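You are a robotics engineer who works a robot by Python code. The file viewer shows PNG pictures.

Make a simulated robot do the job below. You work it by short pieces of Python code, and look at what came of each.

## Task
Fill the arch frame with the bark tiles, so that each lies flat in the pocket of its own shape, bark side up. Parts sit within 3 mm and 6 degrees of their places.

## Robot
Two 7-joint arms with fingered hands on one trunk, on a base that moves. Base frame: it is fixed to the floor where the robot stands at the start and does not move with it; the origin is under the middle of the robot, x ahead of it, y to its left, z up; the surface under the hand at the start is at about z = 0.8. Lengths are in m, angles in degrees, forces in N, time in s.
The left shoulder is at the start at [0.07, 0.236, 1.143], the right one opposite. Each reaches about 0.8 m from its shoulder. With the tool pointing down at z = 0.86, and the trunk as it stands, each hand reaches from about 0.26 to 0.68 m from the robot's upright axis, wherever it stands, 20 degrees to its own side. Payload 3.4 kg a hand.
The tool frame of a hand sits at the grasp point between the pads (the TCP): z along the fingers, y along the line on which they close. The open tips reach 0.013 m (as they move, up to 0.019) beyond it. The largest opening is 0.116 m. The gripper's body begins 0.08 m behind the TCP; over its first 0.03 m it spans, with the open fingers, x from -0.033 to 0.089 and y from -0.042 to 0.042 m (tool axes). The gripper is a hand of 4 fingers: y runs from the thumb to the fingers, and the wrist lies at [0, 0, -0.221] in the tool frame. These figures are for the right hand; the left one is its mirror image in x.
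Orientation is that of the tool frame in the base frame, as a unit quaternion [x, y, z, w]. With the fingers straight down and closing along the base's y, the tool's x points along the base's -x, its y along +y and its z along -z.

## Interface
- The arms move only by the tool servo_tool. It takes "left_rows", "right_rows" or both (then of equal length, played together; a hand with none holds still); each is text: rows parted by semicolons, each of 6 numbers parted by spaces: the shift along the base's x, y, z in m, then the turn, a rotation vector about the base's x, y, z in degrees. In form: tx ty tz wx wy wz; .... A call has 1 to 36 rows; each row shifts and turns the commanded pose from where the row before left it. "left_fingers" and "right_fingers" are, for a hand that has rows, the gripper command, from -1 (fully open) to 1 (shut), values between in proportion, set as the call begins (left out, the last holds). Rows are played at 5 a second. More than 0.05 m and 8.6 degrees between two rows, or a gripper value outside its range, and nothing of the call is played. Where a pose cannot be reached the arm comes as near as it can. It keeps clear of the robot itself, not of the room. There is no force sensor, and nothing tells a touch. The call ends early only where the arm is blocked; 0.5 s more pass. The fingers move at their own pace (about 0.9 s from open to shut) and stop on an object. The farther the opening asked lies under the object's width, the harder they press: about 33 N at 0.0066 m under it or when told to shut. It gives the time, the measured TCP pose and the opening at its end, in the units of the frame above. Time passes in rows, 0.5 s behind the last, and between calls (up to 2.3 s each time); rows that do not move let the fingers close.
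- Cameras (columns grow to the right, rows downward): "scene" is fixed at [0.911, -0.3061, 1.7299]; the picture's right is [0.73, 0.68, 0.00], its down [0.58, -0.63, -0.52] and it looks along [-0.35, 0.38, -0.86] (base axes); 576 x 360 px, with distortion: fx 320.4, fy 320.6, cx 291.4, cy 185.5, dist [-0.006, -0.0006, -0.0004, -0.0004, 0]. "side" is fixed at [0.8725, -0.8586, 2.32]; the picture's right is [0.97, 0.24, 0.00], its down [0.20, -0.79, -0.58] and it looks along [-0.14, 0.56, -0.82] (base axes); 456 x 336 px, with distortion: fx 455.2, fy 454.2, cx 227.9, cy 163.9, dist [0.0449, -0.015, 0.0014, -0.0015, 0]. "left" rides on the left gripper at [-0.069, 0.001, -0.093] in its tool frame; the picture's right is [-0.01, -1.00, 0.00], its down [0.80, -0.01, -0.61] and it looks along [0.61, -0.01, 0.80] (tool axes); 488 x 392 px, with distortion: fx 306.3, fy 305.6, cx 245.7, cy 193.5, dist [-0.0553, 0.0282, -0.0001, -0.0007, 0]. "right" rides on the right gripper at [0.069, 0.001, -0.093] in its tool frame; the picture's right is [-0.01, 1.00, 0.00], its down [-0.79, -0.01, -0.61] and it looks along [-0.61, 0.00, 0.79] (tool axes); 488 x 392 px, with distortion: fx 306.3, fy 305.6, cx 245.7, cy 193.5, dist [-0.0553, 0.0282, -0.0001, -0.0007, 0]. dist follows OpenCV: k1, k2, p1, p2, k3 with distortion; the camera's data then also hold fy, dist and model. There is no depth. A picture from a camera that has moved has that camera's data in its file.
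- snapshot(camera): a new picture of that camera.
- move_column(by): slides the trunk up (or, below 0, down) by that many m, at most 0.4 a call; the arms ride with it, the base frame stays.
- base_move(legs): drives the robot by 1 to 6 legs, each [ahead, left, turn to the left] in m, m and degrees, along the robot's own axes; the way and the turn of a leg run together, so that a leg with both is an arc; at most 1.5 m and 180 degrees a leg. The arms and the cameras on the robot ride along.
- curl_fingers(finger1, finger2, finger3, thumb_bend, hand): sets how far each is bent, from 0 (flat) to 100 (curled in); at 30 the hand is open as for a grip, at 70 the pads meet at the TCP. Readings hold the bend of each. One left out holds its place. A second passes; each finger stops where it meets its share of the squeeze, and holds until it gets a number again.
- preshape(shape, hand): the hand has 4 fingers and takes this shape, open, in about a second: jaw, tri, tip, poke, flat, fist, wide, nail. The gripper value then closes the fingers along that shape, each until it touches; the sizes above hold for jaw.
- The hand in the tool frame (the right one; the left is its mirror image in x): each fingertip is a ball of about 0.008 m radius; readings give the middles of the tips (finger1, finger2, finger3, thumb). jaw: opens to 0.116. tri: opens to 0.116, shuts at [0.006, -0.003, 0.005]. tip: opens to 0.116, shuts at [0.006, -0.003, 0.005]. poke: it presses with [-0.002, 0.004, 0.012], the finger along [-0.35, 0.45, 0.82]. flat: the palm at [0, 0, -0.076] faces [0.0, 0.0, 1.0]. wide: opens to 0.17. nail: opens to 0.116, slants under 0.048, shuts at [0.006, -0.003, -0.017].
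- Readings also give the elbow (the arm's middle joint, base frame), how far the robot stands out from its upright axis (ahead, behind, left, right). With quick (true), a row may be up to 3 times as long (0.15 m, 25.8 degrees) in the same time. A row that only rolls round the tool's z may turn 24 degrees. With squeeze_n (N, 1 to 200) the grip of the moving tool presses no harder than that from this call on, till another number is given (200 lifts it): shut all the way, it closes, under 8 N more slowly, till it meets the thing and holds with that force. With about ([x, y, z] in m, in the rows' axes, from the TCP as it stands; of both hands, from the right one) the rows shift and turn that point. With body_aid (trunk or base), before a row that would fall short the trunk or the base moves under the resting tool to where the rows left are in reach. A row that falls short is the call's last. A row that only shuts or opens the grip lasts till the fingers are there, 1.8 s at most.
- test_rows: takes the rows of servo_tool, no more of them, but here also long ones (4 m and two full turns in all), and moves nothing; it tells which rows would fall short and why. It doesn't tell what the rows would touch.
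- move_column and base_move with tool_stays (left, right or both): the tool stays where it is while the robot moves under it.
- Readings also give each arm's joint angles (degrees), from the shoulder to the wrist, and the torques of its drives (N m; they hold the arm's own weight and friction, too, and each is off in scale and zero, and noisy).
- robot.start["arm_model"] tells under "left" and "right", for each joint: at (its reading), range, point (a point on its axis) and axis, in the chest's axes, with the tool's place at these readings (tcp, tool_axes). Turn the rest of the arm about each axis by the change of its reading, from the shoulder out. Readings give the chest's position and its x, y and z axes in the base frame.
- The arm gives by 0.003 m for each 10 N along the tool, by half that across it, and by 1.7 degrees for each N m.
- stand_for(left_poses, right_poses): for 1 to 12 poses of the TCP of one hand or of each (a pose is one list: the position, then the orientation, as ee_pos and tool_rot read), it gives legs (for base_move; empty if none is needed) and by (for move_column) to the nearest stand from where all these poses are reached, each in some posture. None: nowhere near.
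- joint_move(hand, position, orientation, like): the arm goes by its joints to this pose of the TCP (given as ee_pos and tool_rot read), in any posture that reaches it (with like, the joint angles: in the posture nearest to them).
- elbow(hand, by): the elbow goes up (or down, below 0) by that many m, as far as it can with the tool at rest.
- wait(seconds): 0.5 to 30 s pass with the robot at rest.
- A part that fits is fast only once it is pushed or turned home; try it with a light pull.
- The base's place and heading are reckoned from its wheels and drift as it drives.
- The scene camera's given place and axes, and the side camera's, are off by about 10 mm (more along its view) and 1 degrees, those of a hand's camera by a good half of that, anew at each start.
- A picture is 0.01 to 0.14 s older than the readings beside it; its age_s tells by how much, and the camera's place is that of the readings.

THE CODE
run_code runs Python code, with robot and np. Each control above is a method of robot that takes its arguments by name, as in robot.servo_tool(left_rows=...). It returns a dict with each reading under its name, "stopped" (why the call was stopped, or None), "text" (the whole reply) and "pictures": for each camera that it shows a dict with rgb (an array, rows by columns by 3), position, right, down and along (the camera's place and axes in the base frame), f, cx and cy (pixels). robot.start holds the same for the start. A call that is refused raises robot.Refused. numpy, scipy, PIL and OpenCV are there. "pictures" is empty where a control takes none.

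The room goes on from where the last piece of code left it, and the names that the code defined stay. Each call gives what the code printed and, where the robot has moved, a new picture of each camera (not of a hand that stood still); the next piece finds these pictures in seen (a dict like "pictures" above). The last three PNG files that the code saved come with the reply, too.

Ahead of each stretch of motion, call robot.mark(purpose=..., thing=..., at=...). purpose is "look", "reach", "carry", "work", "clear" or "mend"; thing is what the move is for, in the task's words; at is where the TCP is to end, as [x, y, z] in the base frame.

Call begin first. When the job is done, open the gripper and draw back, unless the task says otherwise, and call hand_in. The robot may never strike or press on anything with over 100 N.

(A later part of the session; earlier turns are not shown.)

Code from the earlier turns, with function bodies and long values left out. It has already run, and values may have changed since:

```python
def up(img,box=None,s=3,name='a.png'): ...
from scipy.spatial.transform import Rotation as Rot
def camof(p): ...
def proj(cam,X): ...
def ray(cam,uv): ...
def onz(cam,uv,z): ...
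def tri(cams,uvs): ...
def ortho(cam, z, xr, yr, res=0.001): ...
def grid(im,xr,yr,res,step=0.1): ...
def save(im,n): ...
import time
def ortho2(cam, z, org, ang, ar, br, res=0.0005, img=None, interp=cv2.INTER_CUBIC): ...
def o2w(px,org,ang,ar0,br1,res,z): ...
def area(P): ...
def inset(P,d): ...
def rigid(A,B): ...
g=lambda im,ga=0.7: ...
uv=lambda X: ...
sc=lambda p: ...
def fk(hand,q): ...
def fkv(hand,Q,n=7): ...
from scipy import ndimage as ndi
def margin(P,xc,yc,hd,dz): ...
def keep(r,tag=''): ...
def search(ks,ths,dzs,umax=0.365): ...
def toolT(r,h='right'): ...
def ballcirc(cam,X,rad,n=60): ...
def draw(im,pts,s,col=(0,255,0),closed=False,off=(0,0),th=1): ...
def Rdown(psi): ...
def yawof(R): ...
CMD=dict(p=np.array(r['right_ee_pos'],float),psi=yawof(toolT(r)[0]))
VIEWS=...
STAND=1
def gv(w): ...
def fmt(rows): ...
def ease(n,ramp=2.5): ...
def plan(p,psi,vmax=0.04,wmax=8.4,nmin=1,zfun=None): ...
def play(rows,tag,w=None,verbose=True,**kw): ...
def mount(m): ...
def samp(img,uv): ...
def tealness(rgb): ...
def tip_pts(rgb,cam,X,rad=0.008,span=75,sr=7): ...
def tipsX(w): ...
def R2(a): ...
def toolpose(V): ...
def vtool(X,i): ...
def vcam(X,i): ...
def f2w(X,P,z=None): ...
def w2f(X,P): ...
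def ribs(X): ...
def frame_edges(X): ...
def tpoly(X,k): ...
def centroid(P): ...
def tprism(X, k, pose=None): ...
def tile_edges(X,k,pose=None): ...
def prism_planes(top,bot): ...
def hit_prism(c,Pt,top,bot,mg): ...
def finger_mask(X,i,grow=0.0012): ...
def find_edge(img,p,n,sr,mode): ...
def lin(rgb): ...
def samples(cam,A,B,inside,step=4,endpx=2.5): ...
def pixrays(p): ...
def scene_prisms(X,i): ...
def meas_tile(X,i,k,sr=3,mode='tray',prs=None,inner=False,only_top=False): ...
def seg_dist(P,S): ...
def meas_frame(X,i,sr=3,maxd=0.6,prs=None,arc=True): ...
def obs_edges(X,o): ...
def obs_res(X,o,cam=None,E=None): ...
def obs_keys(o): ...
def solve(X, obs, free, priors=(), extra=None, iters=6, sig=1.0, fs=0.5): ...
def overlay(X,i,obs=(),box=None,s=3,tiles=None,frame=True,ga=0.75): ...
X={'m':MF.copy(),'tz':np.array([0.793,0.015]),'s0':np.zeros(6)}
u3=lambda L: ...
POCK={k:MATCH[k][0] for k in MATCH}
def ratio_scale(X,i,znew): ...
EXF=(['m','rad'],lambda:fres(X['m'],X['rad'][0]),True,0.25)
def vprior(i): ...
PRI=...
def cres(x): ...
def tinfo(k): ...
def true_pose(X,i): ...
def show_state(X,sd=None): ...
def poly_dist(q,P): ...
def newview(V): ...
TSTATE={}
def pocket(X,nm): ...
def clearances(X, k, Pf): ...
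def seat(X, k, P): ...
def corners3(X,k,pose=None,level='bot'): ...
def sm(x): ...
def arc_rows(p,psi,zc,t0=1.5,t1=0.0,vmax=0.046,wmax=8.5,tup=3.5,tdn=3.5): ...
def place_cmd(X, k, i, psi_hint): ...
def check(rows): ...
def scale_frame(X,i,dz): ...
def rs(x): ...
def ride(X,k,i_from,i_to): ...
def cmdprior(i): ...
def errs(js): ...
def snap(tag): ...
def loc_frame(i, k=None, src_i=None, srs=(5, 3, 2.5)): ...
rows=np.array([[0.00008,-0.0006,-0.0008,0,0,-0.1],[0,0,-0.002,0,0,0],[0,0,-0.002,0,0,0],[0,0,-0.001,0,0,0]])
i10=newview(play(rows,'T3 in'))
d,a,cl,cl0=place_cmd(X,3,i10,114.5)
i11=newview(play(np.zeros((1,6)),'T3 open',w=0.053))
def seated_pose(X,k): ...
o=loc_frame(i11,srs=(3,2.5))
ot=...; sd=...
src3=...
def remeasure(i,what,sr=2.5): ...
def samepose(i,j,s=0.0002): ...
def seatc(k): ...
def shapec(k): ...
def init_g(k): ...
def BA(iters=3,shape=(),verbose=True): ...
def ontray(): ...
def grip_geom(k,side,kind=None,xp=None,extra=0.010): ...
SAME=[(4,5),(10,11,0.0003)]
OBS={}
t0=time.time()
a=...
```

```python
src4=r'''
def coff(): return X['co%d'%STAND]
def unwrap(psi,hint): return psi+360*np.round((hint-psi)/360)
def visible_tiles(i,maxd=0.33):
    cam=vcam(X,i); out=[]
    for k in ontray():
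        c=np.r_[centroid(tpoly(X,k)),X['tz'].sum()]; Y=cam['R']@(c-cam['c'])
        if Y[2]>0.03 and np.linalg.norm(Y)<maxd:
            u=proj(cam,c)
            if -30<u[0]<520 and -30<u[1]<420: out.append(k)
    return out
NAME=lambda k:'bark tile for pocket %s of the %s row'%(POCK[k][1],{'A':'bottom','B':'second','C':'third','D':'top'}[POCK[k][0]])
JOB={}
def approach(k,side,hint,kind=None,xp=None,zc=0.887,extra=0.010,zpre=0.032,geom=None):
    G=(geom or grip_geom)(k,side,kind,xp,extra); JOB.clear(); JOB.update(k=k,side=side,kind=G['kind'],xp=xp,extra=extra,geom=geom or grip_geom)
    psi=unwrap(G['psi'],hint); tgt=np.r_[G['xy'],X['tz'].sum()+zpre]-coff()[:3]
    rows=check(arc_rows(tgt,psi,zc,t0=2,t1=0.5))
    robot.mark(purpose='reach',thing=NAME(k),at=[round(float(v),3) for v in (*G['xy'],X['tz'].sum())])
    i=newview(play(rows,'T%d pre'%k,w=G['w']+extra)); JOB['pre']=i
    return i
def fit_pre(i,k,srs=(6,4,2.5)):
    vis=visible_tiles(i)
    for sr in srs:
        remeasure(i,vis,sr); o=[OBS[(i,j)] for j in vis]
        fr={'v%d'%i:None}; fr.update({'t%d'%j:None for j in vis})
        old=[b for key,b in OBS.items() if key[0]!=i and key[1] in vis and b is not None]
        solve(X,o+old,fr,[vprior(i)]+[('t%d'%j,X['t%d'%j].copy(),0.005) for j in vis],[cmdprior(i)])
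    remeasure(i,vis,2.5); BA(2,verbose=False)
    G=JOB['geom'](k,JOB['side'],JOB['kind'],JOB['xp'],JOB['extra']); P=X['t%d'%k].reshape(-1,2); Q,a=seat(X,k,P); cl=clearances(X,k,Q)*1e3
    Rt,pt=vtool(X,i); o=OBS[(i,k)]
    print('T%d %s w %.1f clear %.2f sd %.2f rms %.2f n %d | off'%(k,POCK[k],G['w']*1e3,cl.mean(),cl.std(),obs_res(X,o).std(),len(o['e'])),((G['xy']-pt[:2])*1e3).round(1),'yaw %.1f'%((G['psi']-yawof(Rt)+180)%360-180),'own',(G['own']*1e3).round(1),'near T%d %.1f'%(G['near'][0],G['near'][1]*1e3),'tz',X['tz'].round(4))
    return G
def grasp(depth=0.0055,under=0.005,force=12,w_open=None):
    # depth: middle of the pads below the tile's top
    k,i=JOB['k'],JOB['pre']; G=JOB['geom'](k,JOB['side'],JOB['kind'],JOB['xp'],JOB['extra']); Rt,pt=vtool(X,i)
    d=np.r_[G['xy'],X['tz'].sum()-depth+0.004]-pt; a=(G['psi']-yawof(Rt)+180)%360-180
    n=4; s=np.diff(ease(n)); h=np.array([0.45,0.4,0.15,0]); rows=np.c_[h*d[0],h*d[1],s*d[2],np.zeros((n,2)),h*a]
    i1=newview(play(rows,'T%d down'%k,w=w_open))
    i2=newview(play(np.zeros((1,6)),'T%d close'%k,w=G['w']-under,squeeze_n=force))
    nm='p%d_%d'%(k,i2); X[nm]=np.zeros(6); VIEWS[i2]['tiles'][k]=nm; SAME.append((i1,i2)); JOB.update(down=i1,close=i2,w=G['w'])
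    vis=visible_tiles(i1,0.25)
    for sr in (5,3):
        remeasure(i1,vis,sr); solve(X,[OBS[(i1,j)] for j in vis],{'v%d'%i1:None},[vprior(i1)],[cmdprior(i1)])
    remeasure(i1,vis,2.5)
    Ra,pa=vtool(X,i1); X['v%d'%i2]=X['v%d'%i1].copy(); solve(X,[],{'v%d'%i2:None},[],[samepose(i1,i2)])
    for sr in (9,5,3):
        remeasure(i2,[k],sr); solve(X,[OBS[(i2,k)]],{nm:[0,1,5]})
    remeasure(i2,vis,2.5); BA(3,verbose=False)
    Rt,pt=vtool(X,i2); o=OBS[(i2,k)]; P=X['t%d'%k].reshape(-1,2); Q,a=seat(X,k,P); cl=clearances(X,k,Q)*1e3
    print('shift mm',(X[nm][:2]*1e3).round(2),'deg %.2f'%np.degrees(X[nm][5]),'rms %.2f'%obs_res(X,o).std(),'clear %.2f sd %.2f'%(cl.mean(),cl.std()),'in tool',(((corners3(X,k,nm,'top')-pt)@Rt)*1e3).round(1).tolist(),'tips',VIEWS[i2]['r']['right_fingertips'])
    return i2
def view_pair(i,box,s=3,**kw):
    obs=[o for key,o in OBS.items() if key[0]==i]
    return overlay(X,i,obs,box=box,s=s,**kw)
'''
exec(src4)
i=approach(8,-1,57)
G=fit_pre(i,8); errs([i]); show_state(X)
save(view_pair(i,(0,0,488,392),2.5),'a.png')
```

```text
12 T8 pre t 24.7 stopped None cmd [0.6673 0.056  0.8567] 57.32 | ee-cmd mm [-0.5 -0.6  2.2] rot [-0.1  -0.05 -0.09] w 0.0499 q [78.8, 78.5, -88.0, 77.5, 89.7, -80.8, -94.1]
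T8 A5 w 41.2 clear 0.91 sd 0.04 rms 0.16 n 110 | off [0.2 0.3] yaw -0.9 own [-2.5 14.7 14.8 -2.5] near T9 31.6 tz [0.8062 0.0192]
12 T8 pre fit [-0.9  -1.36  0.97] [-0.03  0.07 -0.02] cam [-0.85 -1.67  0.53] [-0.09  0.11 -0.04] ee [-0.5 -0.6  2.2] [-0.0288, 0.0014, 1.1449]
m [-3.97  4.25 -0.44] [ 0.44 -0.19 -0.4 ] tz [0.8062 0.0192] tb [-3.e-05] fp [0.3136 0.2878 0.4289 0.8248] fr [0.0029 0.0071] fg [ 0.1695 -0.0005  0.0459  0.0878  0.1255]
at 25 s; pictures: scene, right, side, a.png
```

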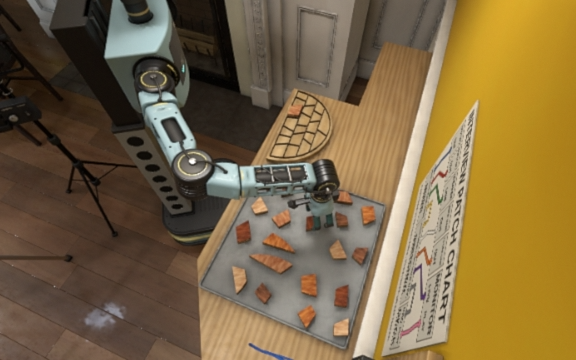

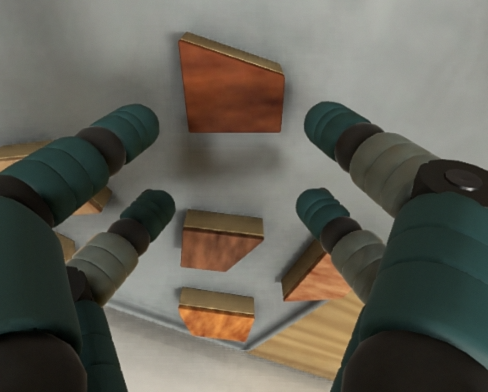

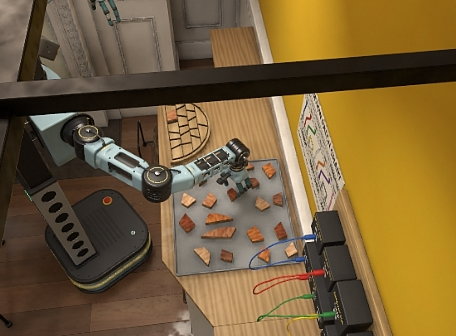

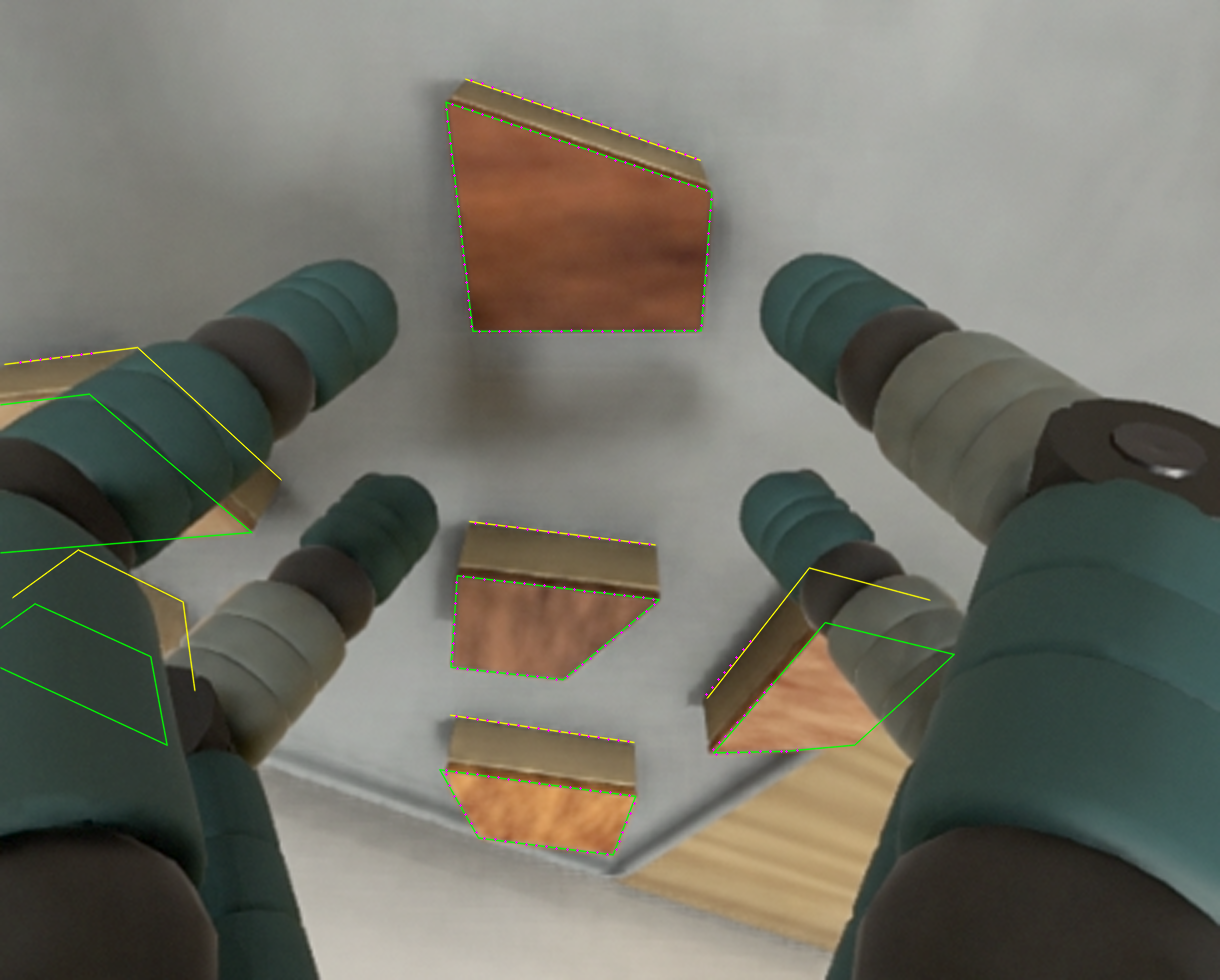

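```python
i2=grasp(depth=0.004,under=0.006)
errs([JOB['pre'],JOB['down'],i2])
save(view_pair(i2,(100,20,400,260),4),'a.png')
```

```text
13 T8 down t 25.9 stopped None cmd [0.6675 0.0563 0.8244] 56.37 | ee-cmd mm [-1.  -1.9  0.9] rot [-0.11  0.2   0.09] w 0.0499 q [75.0, 76.7, -89.1, 75.1, 90.2, -76.1, -93.8]
14 T8 close t 27.3 stopped None cmd [0.6675 0.0563 0.8244] 56.37 | ee-cmd mm [-0.8 -1.7  0.9] rot [-0.21  0.15  0.09] w 0.0339 q [75.0, 76.7, -89.1, 75.2, 90.1, -76.0, -93.7]
shift mm [-1.32  0.99] deg 0.09 rms 0.20 clear 0.94 sd 0.09 in tool [[41.5, -19.6, -0.8], [3.2, -19.6, -1.0], [3.4, 21.4, -0.9], [28.1, 21.5, -0.8]] tips [[0.0187, 0.0276, 0.0054], [-0.0196, 0.0184, 0.003], [-0.0192, -0.0178, 0.0027], [0.0189, -0.0262, 0.0045]]
12 T8 pre fit [-0.79 -1.47  1.29] [-0.05  0.06 -0.03] cam [-0.85 -1.67  0.53] [-0.09  0.11 -0.04] ee [-0.5 -0.6  2.2] [-0.0288, 0.0014, 1.1449]
13 T8 down fit [-1.25 -0.73  0.26] [-0.15  0.18  0.06] cam [-0.74 -0.89  0.89] [-0.15  0.2   0.08] ee [-1.  -1.9  0.9] [-0.0288, 0.0014, 1.1449]
14 T8 close fit [-1.12 -0.7   0.22] [-0.12  0.14  0.05] cam [-0.53 -0.73  0.88] [-0.11  0.14  0.06] ee [-0.8 -1.7  0.9] [-0.0288, 0.0014, 1.1449]
at 27 s; pictures: scene, right, side, a.png
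```

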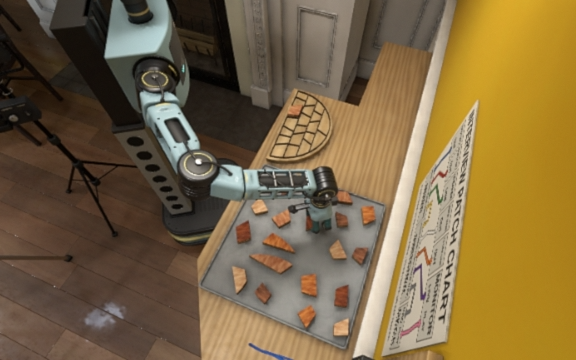

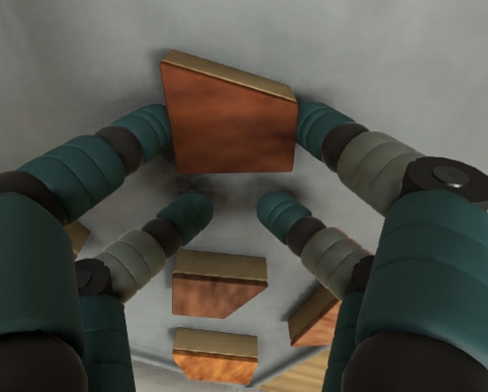

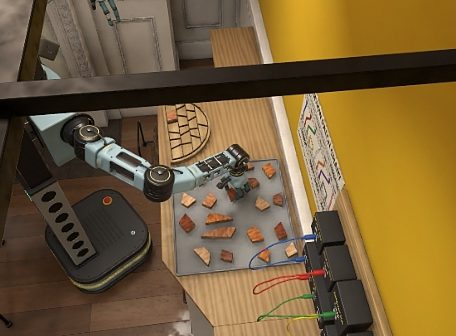

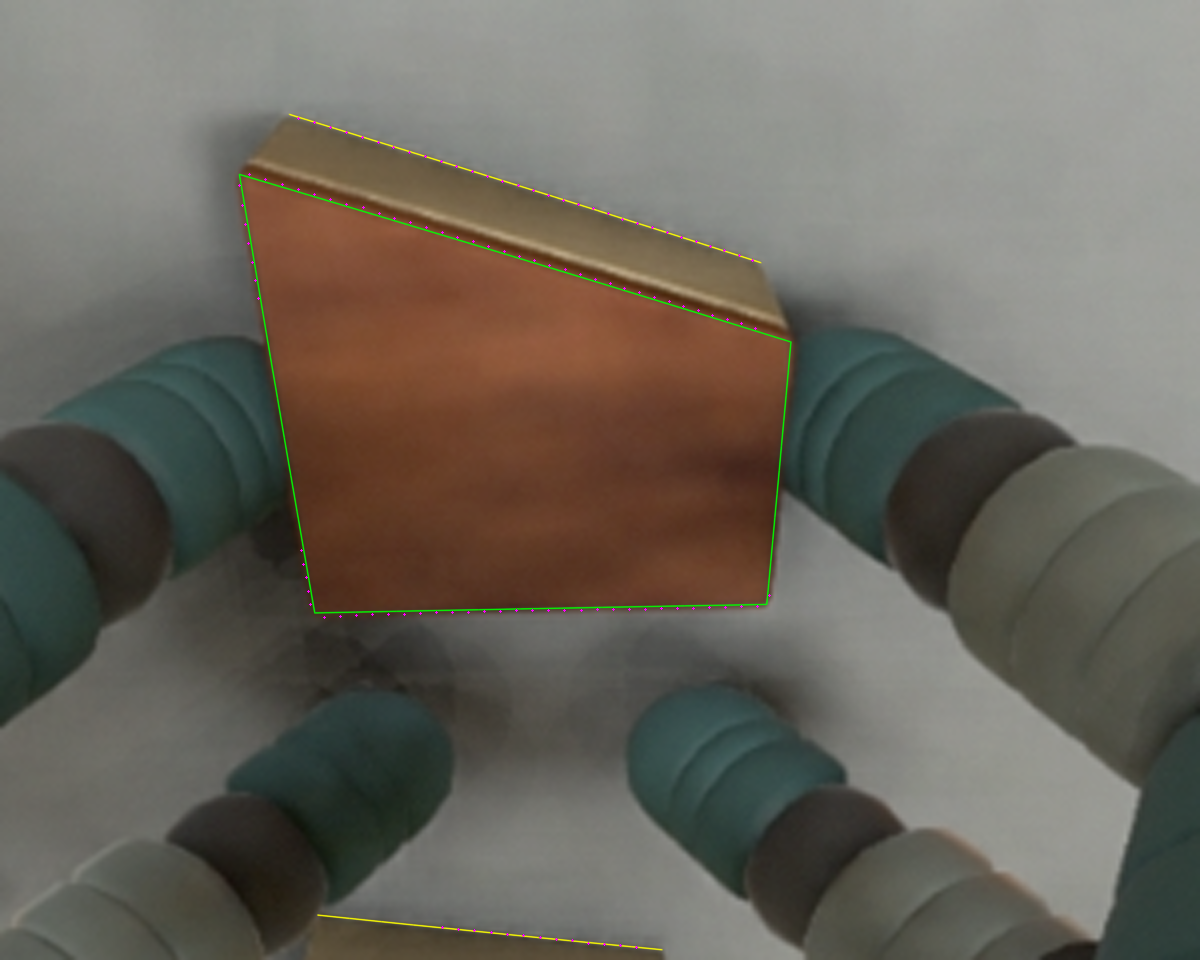

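```python
src5=r'''
def inhand(k,i):
    Rt,pt=vtool(X,i); nm=VIEWS[i]['tiles'][k]; T=(corners3(X,k,nm,'top')-pt)@Rt; B=(corners3(X,k,nm)-pt)@Rt; up=B[0]-T[0]; up/=np.linalg.norm(up)
    e=T[1]-T[0]
    return 'mid %s tilt x %.2f y %.2f yaw %.2f'%((T.mean(0)*1e3).round(2),np.degrees(up[0]),np.degrees(up[1]),(np.degrees(np.arctan2(e[1],e[0]))+90)%180-90)
def refit_held(k,i,mode,srs=(3,2.5),sg=(0.001,0.001,0.0004,0.01,0.01,0.02)):
    nm=VIEWS[i]['tiles'][k]; mu=X[nm].copy()
    for sr in srs:
        o=meas_tile(X,i,k,sr=sr,mode=mode)
        sd=solve(X,[o],{nm:None},[(nm,mu,np.array(sg))],sig=0.7)
    return o,sd[nm]
def finger_gap(X,Rt,pt,tips,skip=None):
    # least gap (m) between the fingertip balls and the seated tiles
    out=1.0
    for f in tips:
        for up,out_y,r in ((0,0,0.008),(0.008,0.001,0.009)):
            q=pt+Rt@(np.array(f)+[0,np.sign(f[1])*out_y,-up])
            for j,nm in TSTATE.items():
                if j==skip: continue
                top,_=tprism(X,j,nm); dh=max(poly_dist(q[:2],top[:,:2])[0],0); dz=max(q[2]-top[:,2].mean(),0)
                out=min(out,np.hypot(dh,dz)-r)
    return out
def lowest(k,i,d,a,gap=0.0008,floor=0.0025):
    # least height of the tile's underside over the pocket floor that keeps the fingers off tiles and ribs
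    Rt,pt=vtool(X,i); Rn=Rot.from_euler('z',a,degrees=True).as_matrix()@Rt; tips=VIEWS[i]['r']['right_fingertips']
    for h in np.arange(floor,0.03,0.00025):
        p=pt+d+[0,0,h]
        if p[2]-0.0045-0.008<X['fp'][3]+X['fr'][1]+0.0003: continue
        if finger_gap(X,Rn,p,tips,k)>gap: return h
def carry(hint,h=0.012,zc=0.89):
    k,i=JOB['k'],JOB['close']; d,a,cl,_=place_cmd(X,k,i,hint); Rt,pt=vtool(X,i)
    hl=lowest(k,i,d,a); h=max(h,hl+0.004)
    tgt=pt+d+[0,0,h]-FOFF; psi=yawof(Rt)+a; psi=unwrap(psi,hint)
    rows=check(arc_rows(tgt,psi,zc,t0=2,t1=2,tdn=4))
    robot.mark(purpose='carry',thing=NAME(k),at=(pt+d+[0,0,hl]).round(3).tolist())
    JOB['hint']=hint
    return hover_fit(newview(play(rows,'T%d hover'%k)),i,srs=(8,5,3,2.5))
def seated_visible(i):
    cam=vcam(X,i); out=[]
    for j,nm in TSTATE.items():
        c=tprism(X,j,nm)[0].mean(0); Y=cam['R']@(c-cam['c'])
        if Y[2]>0.03 and np.linalg.norm(Y)<0.25 and j!=JOB.get('k'): out.append(j)
    return out
def hover_fit(i,src_i,srs=(5,3,2.5),held=True):
    k=JOB['k']; nm='p%d_%d'%(k,i); V=VIEWS[i]
    # start from the last view's error if the move was short
    if np.linalg.norm(V['cmd'][0]-VIEWS[src_i]['cmd'][0])<0.03:
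        Ra,pa=vtool(X,src_i); pw=pa+V['cmd'][0]-VIEWS[src_i]['cmd'][0]; Rw=Rot.from_euler('z',V['cmd'][1]-VIEWS[src_i]['cmd'][1],degrees=True).as_matrix()@Ra
        solve(X,[],{'v%d'%i:None},[],[(['v%d'%i],lambda:np.r_[vtool(X,i)[1]-pw,Rot.from_matrix(vtool(X,i)[0]@Rw.T).as_rotvec()]*1e3,False)])
    sv=seated_visible(i)
    for sr in srs:
        X[nm]=ride(X,k,src_i,i); V['tiles'][k]=nm
        remeasure(i,['f']+sv,sr); o=[OBS[(i,w)] for w in ['f']+sv]
        sd=solve(X,o,{'v%d'%i:None},[vprior(i)],[cmdprior(i)],sig=0.7)
    X[nm]=ride(X,k,src_i,i); before=inhand(k,i); oh,sh=refit_held(k,i,'any',srs=(5,3,2.5))
    V['held']=oh; JOB['last']=i
    d,a,cl,cl0=place_cmd(X,k,i,JOB['hint']); JOB.update(d=d,a=a,low=lowest(k,i,d,a))
    rf=np.concatenate([obs_res(X,b) for b in o if b])
    print('  frame n %d med %.2f sd'%(len(rf),np.median(np.abs(rf))),(sd['v%d'%i][:3]*1e3).round(2),'| held was',before,'now',inhand(k,i),'med %.2f'%np.median(np.abs(obs_res(X,oh))))
    print('  to go',(d*1e3).round(2),'deg %.2f'%a,'lowest %.1f'%(JOB['low']*1e3),'clear now',(cl0*1e3).round(1).tolist(),'min %.2f'%(cl0.min()*1e3))
    errs([i]); return i
def hover_pic(i,box=(60,0,430,300),s=3.2):
    obs=[o for key,o in OBS.items() if key[0]==i]+[VIEWS[i].get('held')]
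    return overlay(X,i,obs,box=box,s=s,ga=0.65)
'''
exec(src5)
i2=JOB['close']; print(inhand(8,i2)); o,sd=refit_held(8,i2,'tray'); print(inhand(8,i2),sd,obs_res(X,o).std(),X['p8_%d'%i2])
OBS[(i2,8)]=None
FOFF=np.array([-0.0013,-0.0009,0.0008])
i=carry(-65.5)
save(hover_pic(i),'a.png')
```

```text
mid [19.06  0.93 -0.88] tilt x -0.18 y -0.05 yaw 0.02
mid [19.22  0.97 -1.24] tilt x -0.47 y -0.17 yaw -0.02 [6.60192620e-05 7.03307896e-05 1.47392507e-04 6.20026340e-03
 5.05857589e-03 2.94831573e-03] 0.10018836861527623 [-0.00139531  0.00092066  0.00035717  0.00316107 -0.00447178  0.00222052]
<string>:35: RuntimeWarning: invalid value encountered in divide
15 T8 hover t 32.1 stopped None cmd [0.363  0.2364 0.8538] -65.58 | ee-cmd mm [-1.   0.2  2.4] rot [-0.16 -0.03  0.17] w 0.0352 q [81.1, 52.5, -91.7, 114.9, 81.3, -84.5, 92.6]
  frame n 404 med 0.14 sd [0.04 0.04 0.07] | held was mid [19.22  0.97 -1.24] tilt x -0.47 y -0.17 yaw -0.02 now mid [19.34  1.11 -1.25] tilt x -0.33 y 0.11 yaw 0.07 med 0.11
  to go [ -0.38  -0.05 -12.35] deg -0.08 lowest 2.5 clear now [[1.4, 1.3], [0.7, 0.9], [0.7, 0.6], [0.8, 0.9]] min 0.64
15 T8 hover fit [-1.04 -0.93  1.29] [-0.29 -0.01  0.17] cam [-2.6   0.25  1.67] [-0.19 -0.16  0.15] ee [-1.   0.2  2.4] [-0.0288, 0.0017, 1.143]
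at 32 s; pictures: scene, right, side, a.png
```

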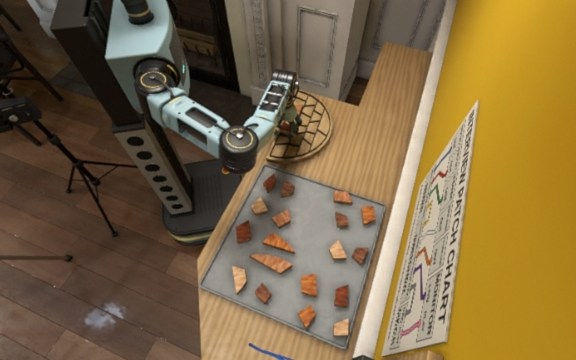

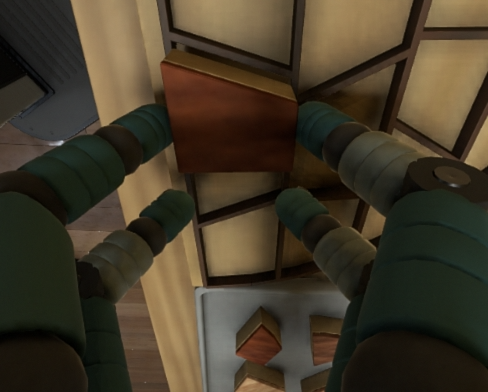

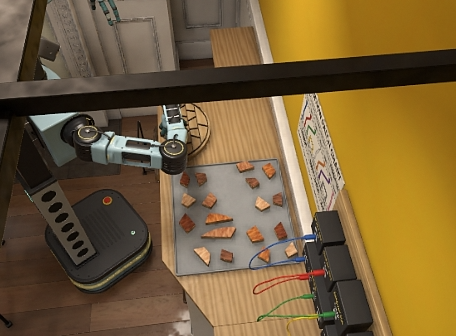

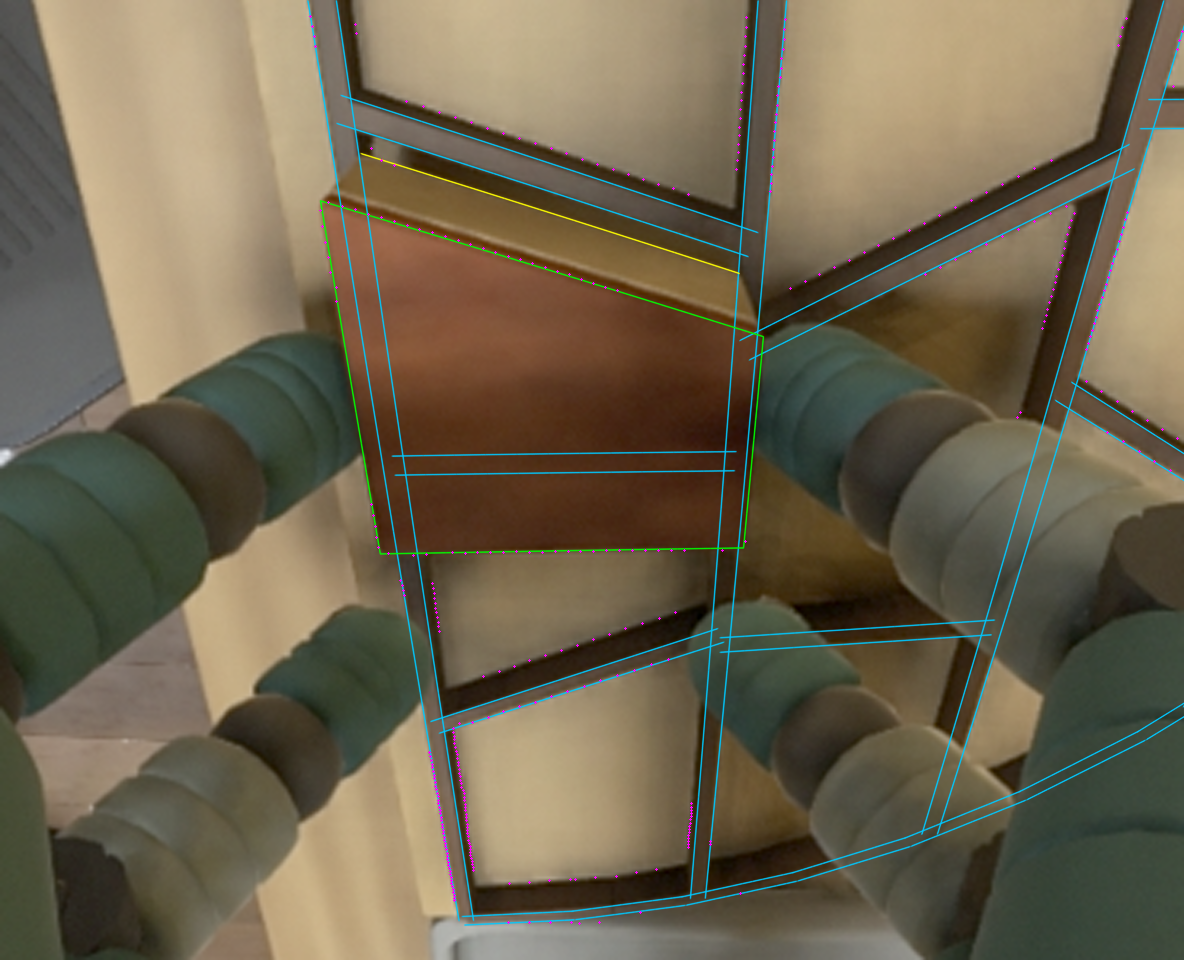

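```python
def rehover(i):
    k=JOB['k']; nm=VIEWS[i]['tiles'][k]; X[nm]=ride(X,k,JOB['close'],i); refit_held(k,i,'any',srs=(3,2.5))
    d,a,cl,cl0=place_cmd(X,k,i,JOB['hint']); JOB.update(d=d,a=a,low=lowest(k,i,d,a))
    print('  to go',(d*1e3).round(2),'deg %.2f'%a,'lowest %.1f'%(JOB['low']*1e3),'clear now',(cl0*1e3).round(1).tolist(),'min %.2f'%(cl0.min()*1e3))
vis=[k for k in visible_tiles(15) if k!=8]; print(vis)
for sr in (4,2.5):
    remeasure(15,vis+['f'],sr); BA(3,shape=(3,8))
refit_held(8,JOB['close'],'tray'); rehover(15); errs([2,3,4,6,7,9,10,12,13,15])
print({key:round(float(np.median(np.abs(obs_res(X,o)))),2) for key,o in OBS.items() if o is not None and key[0]>=6})
```

```text
[1, 2]
m [-3.97  4.29 -0.34] [ 0.46 -0.19 -0.36] tz [0.8063 0.0192] tb [-0.0001] fp [0.3135 0.2881 0.4293 0.8247] fr [0.0029 0.0071] fg [ 0.1695 -0.0004  0.046   0.0878  0.1257]
  sd {'m': [0.17, 0.18, 0.35, 0.86, 1.24, 1.11], 'tz': [0.51, 0.1], 'fp': [0.33, 0.36, 1.35, 0.51], 'fr': [0.03, 0.07]}
  cl [0.00089668] co {'co1': [-1.11, -0.85, 0.77, -2.14, 0.73, 0.91]}
m [-3.98  4.3  -0.34] [ 0.46 -0.19 -0.36] tz [0.8063 0.0192] tb [-0.0001] fp [0.3135 0.2881 0.4292 0.8247] fr [0.0029 0.0071] fg [ 0.1695 -0.0004  0.0459  0.0878  0.1257]
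  sd {'m': [0.17, 0.18, 0.35, 0.86, 1.22, 1.11], 'tz': [0.51, 0.1], 'fp': [0.33, 0.36, 1.35, 0.51], 'fr': [0.03, 0.07]}
  cl [0.00089458] co {'co1': [-1.11, -0.85, 0.77, -2.13, 0.73, 0.91]}
  to go [ -0.32  -0.14 -12.64] deg 0.04 lowest 2.5 clear now [[1.3, 1.3], [0.9, 0.9], [0.6, 0.6], [0.8, 0.8]] min 0.60
2 T3 high fit [-1.21 -0.6   0.57] [-0.09  0.17 -0.13] cam [-1.24 -0.46  0.47] [-0.08  0.28 -0.18] ee [-0.9 -1.4  1. ] [-0.0297, 0.0017, 1.145]
3 T3 pre fit [-1.   -0.79  0.7 ] [-0.06  0.09  0.15] cam [-0.41 -0.74 -0.49] [-0.02  0.17  0.22] ee [-1.6 -0.6  0.8] [-0.0298, 0.0016, 1.145]
4 T3 down fit [-1.12 -0.77  0.48] [-0.05  0.12  0.18] cam [-1.72 -0.35  0.09] [0.04 0.23 0.2 ] ee [-0.9 -1.5  1.3] [-0.0296, 0.0017, 1.145]
6 T3 over fit [-1.71 -0.2   0.5 ] [-0.1  -0.02 -0.02] cam [-1.31 -0.77  0.81] [-0.14 -0.07 -0.02] ee [-2.2  0.   0.1] [-0.0284, 0.0024, 1.1433]
7 T3 hover fit [-0.62 -1.42  0.86] [-0.12 -0.07 -0.23] cam [-0.99 -1.16  1.19] [-0.08 -0.19 -0.24] ee [-1.3 -2.9  0.6] [-0.0284, 0.0024, 1.1433]
9 T3 hover2 fit [-0.76 -0.32  1.19] [-0.22 -0.06  0.03] cam [-1.03 -1.82  0.82] [-0.31 -0.11 -0.01] ee [-1.7 -0.8  0.8] [-0.0284, 0.0024, 1.1433]
10 T3 in fit [-1.37 -1.31  0.98] [-0.17 -0.06  0.14] cam [-0.49 -1.13  1.71] [-0.12 -0.15  0.13] ee [-1.8 -1.1  0.1] [-0.0284, 0.0024, 1.1433]
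12 T8 pre fit [-0.81 -1.41  1.26] [-0.05  0.04 -0.03] cam [-0.85 -1.67  0.53] [-0.09  0.11 -0.04] ee [-0.5 -0.6  2.2] [-0.0288, 0.0014, 1.1449]
13 T8 down fit [-1.23 -0.68  0.26] [-0.17  0.18  0.06] cam [-0.74 -0.89  0.89] [-0.15  0.2   0.08] ee [-1.  -1.9  0.9] [-0.0288, 0.0014, 1.1449]
15 T8 hover fit [-1.24 -0.7   1.41] [-0.2  -0.05  0.18] cam [-2.6   0.25  1.67] [-0.19 -0.16  0.15] ee [-1.   0.2  2.4] [-0.0288, 0.0017, 1.143]
{(6, 'f'): 0.08, (7, 'f'): 0.09, (9, 'f'): 0.08, (10, 'f'): 0.08, (11, 'f'): 0.08, (11, 3): 0.18, (12, 4): 0.17, (12, 5): 0.09, (12, 8): 0.16, (12, 9): 0.09, (12, 13): 0.11, (13, 4): 0.3, (13, 5): 0.12, (13, 8): 0.09, (13, 9): 0.12, (14, 4): 0.6, (14, 5): 0.12, (14, 9): 0.07, (15, 'f'): 0.08, (15, 1): 0.11}
at 32 s; pictures: none, as the robot has not moved
```

```python
src6=r'''
def lower(h=None,gain=1.0,n=None,tag='in',extra=(0,0)):
    k=JOB['k']; d=JOB['d']; h=JOB['low'] if h is None else h; dz=d[2]+h
    n=n or int(np.clip(np.ceil(abs(dz)/0.003),2,5)); s=np.diff(ease(n,1.5)); hh=np.zeros(n); hh[:2]=[0.7,0.3] if n>2 else [1,0]
    rows=np.c_[hh*(d[0]*gain+extra[0]),hh*(d[1]*gain+extra[1]),s*dz,np.zeros((n,2)),hh*JOB['a']*gain]
    src_i=JOB['last']
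    return hover_fit(newview(play(rows,'T%d %s'%(k,tag))),src_i,srs=(4,3,2.5))
def release(w=None):
    k=JOB['k']; j=JOB['last']
    robot.mark(purpose='clear',thing=NAME(k),at=(CMD['p']+[0,0,0.035]).round(3).tolist())
    i=newview(play(np.zeros((1,6)),'T%d open'%k,w=w or JOB['w']+0.010))
    nm='q%d'%k; X[nm]=seated_pose(X,k); TSTATE[k]=nm; VIEWS[i]['tiles']=dict(TSTATE); X['v%d'%i]=X['v%d'%j].copy(); solve(X,[],{'v%d'%i:None},[],[samepose(i,j)])
    return seat_check(i,k,j)
def seat_check(i,k,j=None):
    nm='q%d'%k; sv=[s for s in seated_visible(i) if s!=k]
    for sr in (3,2.5):
        remeasure(i,['f']+sv,sr); solve(X,[OBS[(i,w)] for w in ['f']+sv],{'v%d'%i:None},[vprior(i)],[cmdprior(i)],sig=0.7)
    mu=seated_pose(X,k)
    for sr in (6,4,2.5):
        ot=meas_tile(X,i,k,sr=sr,mode='any',only_top=True); sd=solve(X,[ot],{nm:None},[(nm,mu,np.array([.002,.002,.003,.1,.1,.1]))],sig=0.7)[nm]
    dq=X[nm]-mu; zc=corners3(X,k,nm)[:,2]-X['fp'][3]
    print('  seated? corner heights',(zc*1e3).round(1),'sd z %.2f'%(sd[2]*1e3),'shift',(dq[:2]*1e3).round(1),'med %.2f'%np.median(np.abs(obs_res(X,ot))),'n',np.bincount(ot['e']),'clear',(clearances(X,k,w2f(X,corners3(X,k,nm)))*1e3).round(1).tolist())
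    JOB['zc']=zc; JOB['free_pose']=X[nm].copy(); JOB['open']=i
    if np.abs(zc).max()<0.0025:
        X[nm]=mu.copy()
        for sr in (3,2.5):
            remeasure(i,[k],sr); solve(X,[OBS[(i,k)]],{nm:[0,1,5]})
        print('  as flat: med %.2f'%np.median(np.abs(obs_res(X,OBS[(i,k)]))),'clear',(clearances(X,k,w2f(X,corners3(X,k,nm)))*1e3).round(1).tolist())
    return i
def inside():
    k,i=JOB['k'],JOB['last']; zc=corners3(X,k,VIEWS[i]['tiles'][k])[:,2]-X['fp'][3]
    print('  underside over floor',(zc*1e3).round(1)); return zc.max()<0.0052
'''
exec(src6)
i=lower()
ims=[hover_pic(i,(100,10,400,260),3.2)]
if inside():
    i=release(); ims.append(hover_pic(i,(100,10,400,260),3.2))
save(np.hstack(ims),'a.png')
```

```text
16 T8 in t 33.5 stopped None cmd [0.3627 0.2362 0.8437] -65.54 | ee-cmd mm [-0.3 -0.7  2.6] rot [-0.06 -0.1   0.13] w 0.0347 q [80.0, 52.3, -92.2, 114.7, 80.1, -83.5, 92.7]
  frame n 382 med 0.09 sd [0.03 0.03 0.07] | held was mid [19.4   1.2  -1.38] tilt x -0.45 y -0.02 yaw 0.05 now mid [19.46  1.26 -1.45] tilt x -0.05 y 0.21 yaw -0.05 med 0.09
  to go [ 0.39  0.06 -3.18] deg -0.08 lowest 2.5 clear now [[0.5, 0.6], [1.0, 1.0], [1.4, 1.4], [0.9, 1.0]] min 0.53
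16 T8 in fit [-1.7  -1.03  1.99] [-0.12 -0.03  0.16] cam [-2.38 -0.66  2.89] [-0.02 -0.07  0.07] ee [-0.3 -0.7  2.6] [-0.0289, 0.0016, 1.1431]
  underside over floor [3.  3.2 3.3 3.2]
17 T8 open t 35.7 stopped None cmd [0.3627 0.2362 0.8437] -65.54 | ee-cmd mm [-0.7  0.4  0.4] rot [ 0.03 -0.16  0.19] w 0.0511 q [79.9, 52.4, -92.2, 114.7, 79.9, -83.3, 92.7]
  seated? corner heights [9.2 4.3 2.8 5.9] sd z 0.41 shift [-0.7  3.2] med 0.11 n [27 26  6 34] clear [[2.1, 0.9], [5.9, 4.8], [1.1, 0.3], [-2.9, -3.9]]
at 36 s; pictures: scene, right, side, a.png
```

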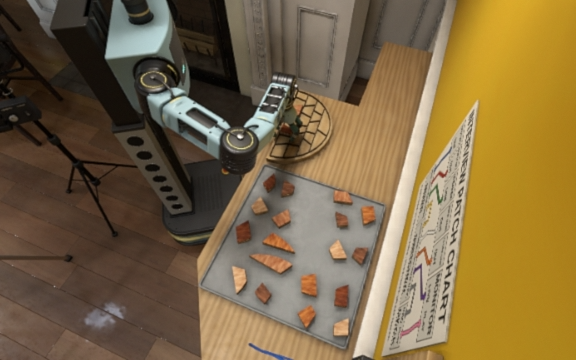

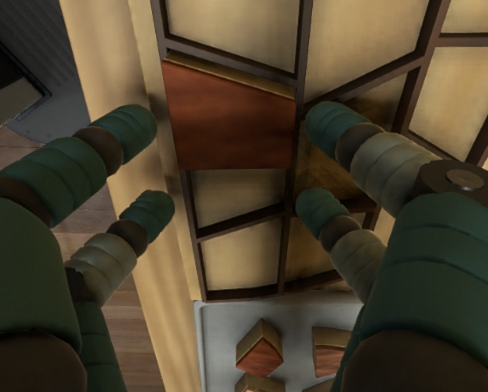

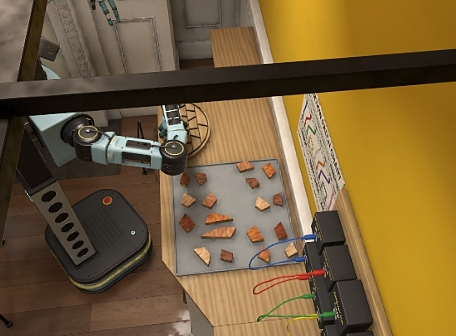

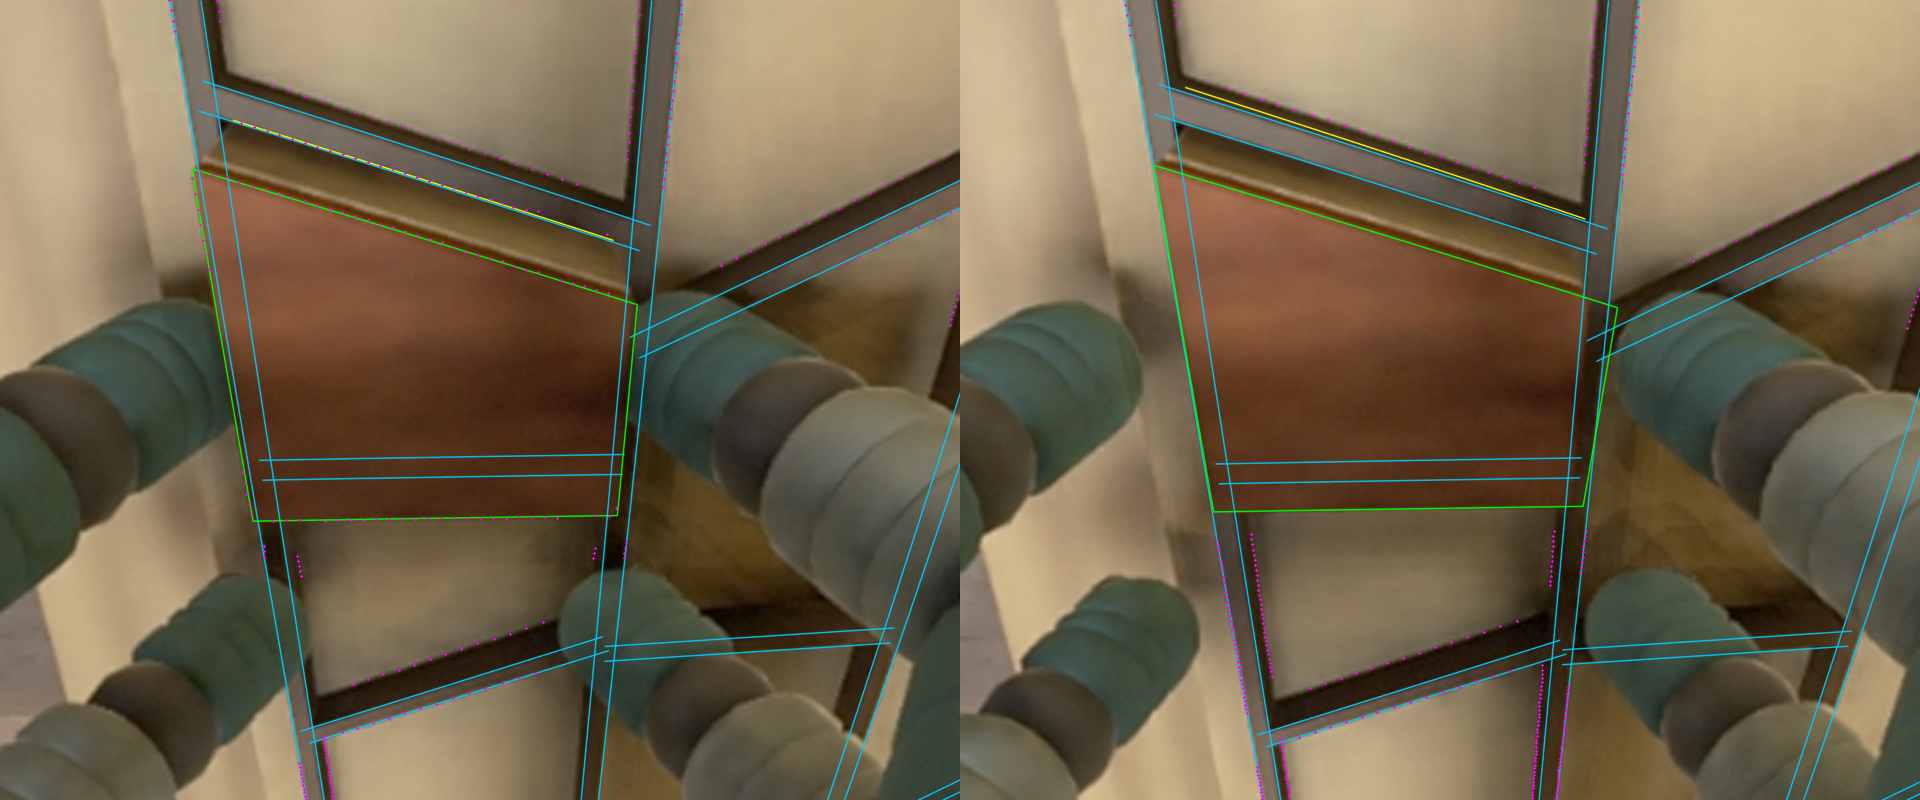

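```python
src7=r'''
_fe=find_edge if 'first' not in find_edge.__code__.co_consts else _fe
def find_edge(img,p,n,sr,mode):
    if mode!='first': return _fe(img,p,n,sr,mode)
    t=np.arange(-sr-2,sr+2.01,0.25); tg=np.c_[-n[:,1],n[:,0]]
    pr=sum(samp(img,p[:,None]+t[None,:,None]*n[:,None]+o*tg[:,None]) for o in (-2,-1,0,1,2))/5
    gq=ndi.gaussian_filter1d(pr,2.5,axis=1,order=1)*4
    rg=gq[...,0]-1.25*gq[...,1]
    m=np.sqrt(gq.mean(2)**2+(2.0*np.minimum(rg,0))**2); m[:,np.abs(t)>sr+0.3]=0
    lev=pr.mean(2)[:,t<0].mean(1); thr=np.maximum(np.maximum(0.3*m.max(1),2.5),0.045*lev)
    pk=np.zeros_like(m,bool); pk[:,1:-1]=(m[:,1:-1]>=m[:,:-2])&(m[:,1:-1]>m[:,2:])&(m[:,1:-1]>thr[:,None])&(np.abs(t[1:-1])<sr)
    j=np.clip(pk.argmax(1),1,len(t)-2); r=np.arange(len(p)); a,b,c=m[r,j-1],m[r,j],m[r,j+1]; den=a-2*b+c
    off=t[j]+0.25*np.clip(0.5*(a-c)/np.minimum(den,-1e-9),-1,1)
    return p+off[:,None]*n,pk.any(1),b
'''
exec(src7)
src3=src3.replace("mode='any'","mode='first'"); src5=src5.replace("'any'","'first'"); src6=src6.replace("mode='any'","mode='first'").replace("for sr in (6,4,2.5):","for sr in (5,3,2.5):")
exec(src3);exec(src5);exec(src6)
X['q8']=seated_pose(X,8); seat_check(17,8); errs([15,16,17])
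seat_check(11,3)
save(np.hstack([hover_pic(17,(130,20,330,200),4.5),hover_pic(11,(130,80,330,260),4.5)]),'a.png')
```

```text
seated? corner heights [-0.2  0.   0.2  0. ] sd z 0.21 shift [-0.5 -0.4] med 0.08 n [27 27 11 35] clear [[0.4, 0.5], [0.6, 0.7], [1.5, 1.5], [1.2, 1.3]]
  as flat: med 0.10 clear [[0.4, 0.4], [0.8, 0.8], [1.6, 1.5], [1.1, 1.1]]
15 T8 hover fit [-1.24 -0.7   1.41] [-0.2  -0.05  0.18] cam [-2.6   0.25  1.67] [-0.19 -0.16  0.15] ee [-1.   0.2  2.4] [-0.0288, 0.0017, 1.143]
16 T8 in fit [-1.7  -1.03  1.99] [-0.12 -0.03  0.16] cam [-2.38 -0.66  2.89] [-0.02 -0.07  0.07] ee [-0.3 -0.7  2.6] [-0.0289, 0.0016, 1.1431]
17 T8 open fit [-1.45 -0.69  1.5 ] [-0.01 -0.1   0.19] cam [-2.41 -0.2  -0.35] [ 0.14 -0.15  0.28] ee [-0.7  0.4  0.4] [-0.029, 0.0017, 1.1431]
  seated? corner heights [-0.2 -0.4 -0.5 -0.2] sd z 0.17 shift [-0.  -0.8] med 0.09 n [25 30 29 25] clear [[0.5, 0.4], [0.4, 0.3], [1.3, 1.1], [1.4, 1.3]]
  as flat: med 0.14 clear [[0.5, 0.5], [0.1, 0.0], [1.2, 1.1], [1.6, 1.5]]
at 36 s; pictures: a.png
```

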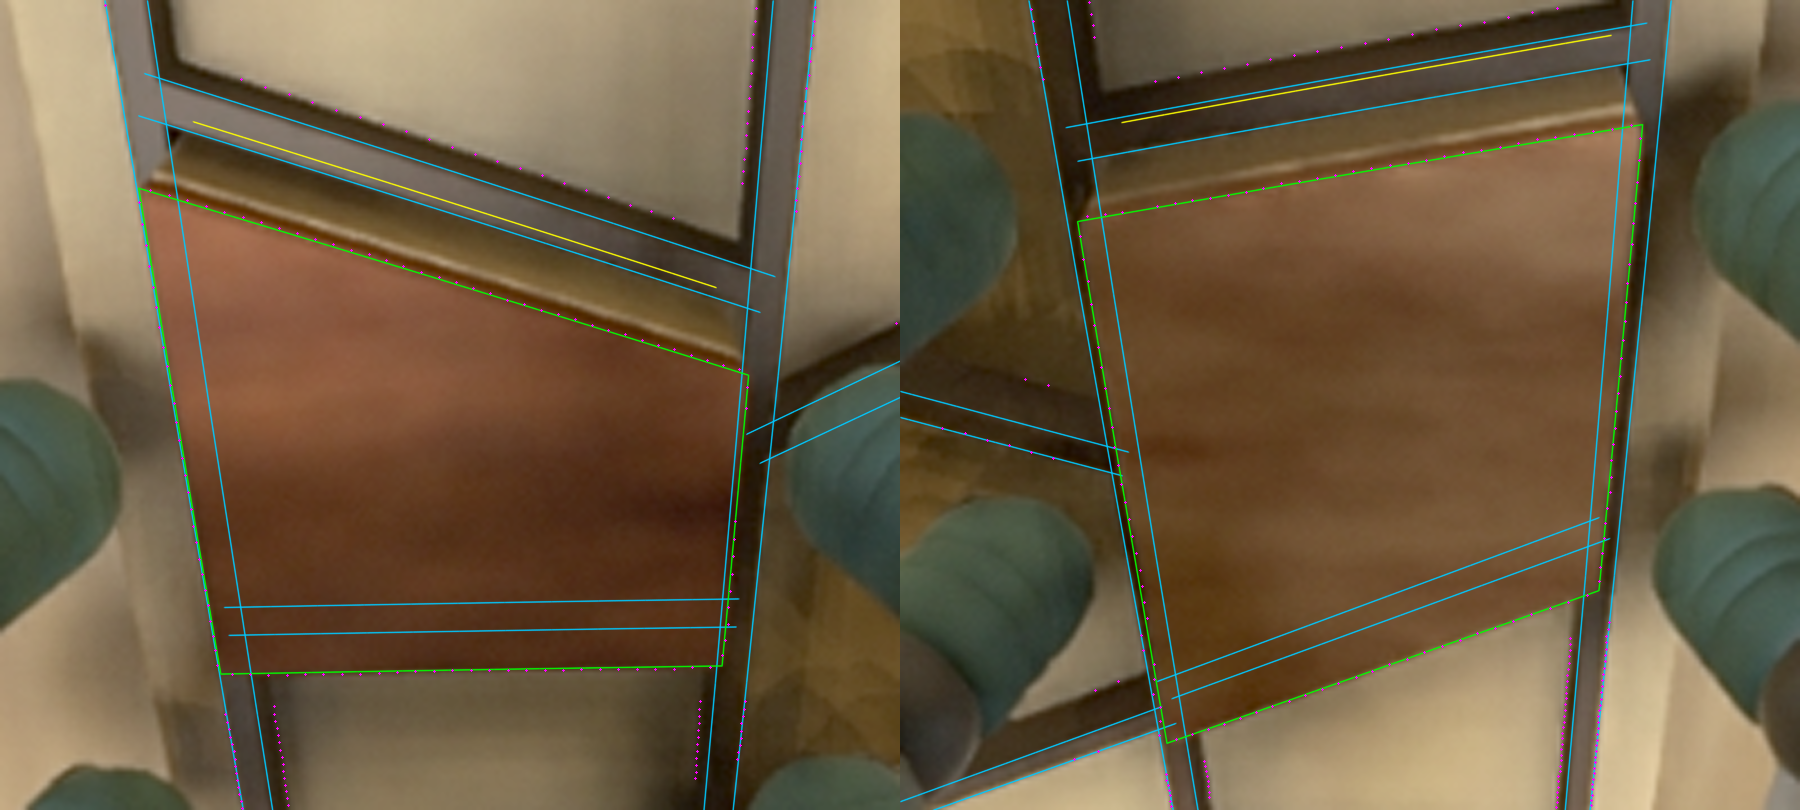

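```python
src5=src5.replace("if p[2]-0.0045-0.008<X['fp'][3]+X['fr'][1]+0.0003: continue","if p[2]-0.0142<X['fp'][3]+X['fr'][1]+0.0004: continue").replace("q=pt+Rt@(np.array(f)+[0,np.sign(f[1])*out_y,-up])","q=pt+Rt@(np.array([np.sign(f[0])*0.019,f[1],0.006])+[0,np.sign(f[1])*out_y,-up])").replace("gap=0.0008,floor=0.0025","gap=0.0005,floor=0.002")
exec(src5)
src4=src4.replace("""    remeasure(i2,vis,2.5); BA(3,verbose=False)
""","""    remeasure(i2,vis,2.5); OBS[(i2,k)]=None; BA(3,verbose=False); oh,_=refit_held(k,i2,'tray',srs=(4,3,2.5)); VIEWS[i2]['held']=oh
""").replace("Rt,pt=vtool(X,i2); o=OBS[(i2,k)];","Rt,pt=vtool(X,i2); o=oh;").replace("'in tool',(((corners3(X,k,nm,'top')-pt)@Rt)*1e3).round(1).tolist()","inhand(k,i2)")
exec(src4)
i=approach(10,-1,-37)
G=fit_pre(i,10); errs([i])
save(view_pair(i,(0,0,488,392),2.2),'a.png')
```

```text
18 T10 pre t 39.4 stopped None cmd [ 0.5263 -0.1263  0.8567] -36.61 | ee-cmd mm [-1.4  0.1  0.4] rot [ 0.    0.   -0.12] w 0.05 q [79.9, 126.3, -96.4, 122.0, 87.4, -74.4, -3.4]
T10 A7 w 41.0 clear 1.04 sd 0.07 rms 0.27 n 126 | off [ 0.6 -1.3] yaw -0.3 own [-2.5 -2.5 -2.5 -2.5] near T11 22.1 tz [0.8063 0.0192]
18 T10 pre fit [-1.46 -0.1  -0.07] [ 0.02 -0.02 -0.05] cam [-1.56  1.3  -0.09] [ 0.17  0.02 -0.11] ee [-1.4  0.1  0.4] [-0.0287, 0.0005, 1.1413]
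at 39 s; pictures: scene, right, side, a.png
```

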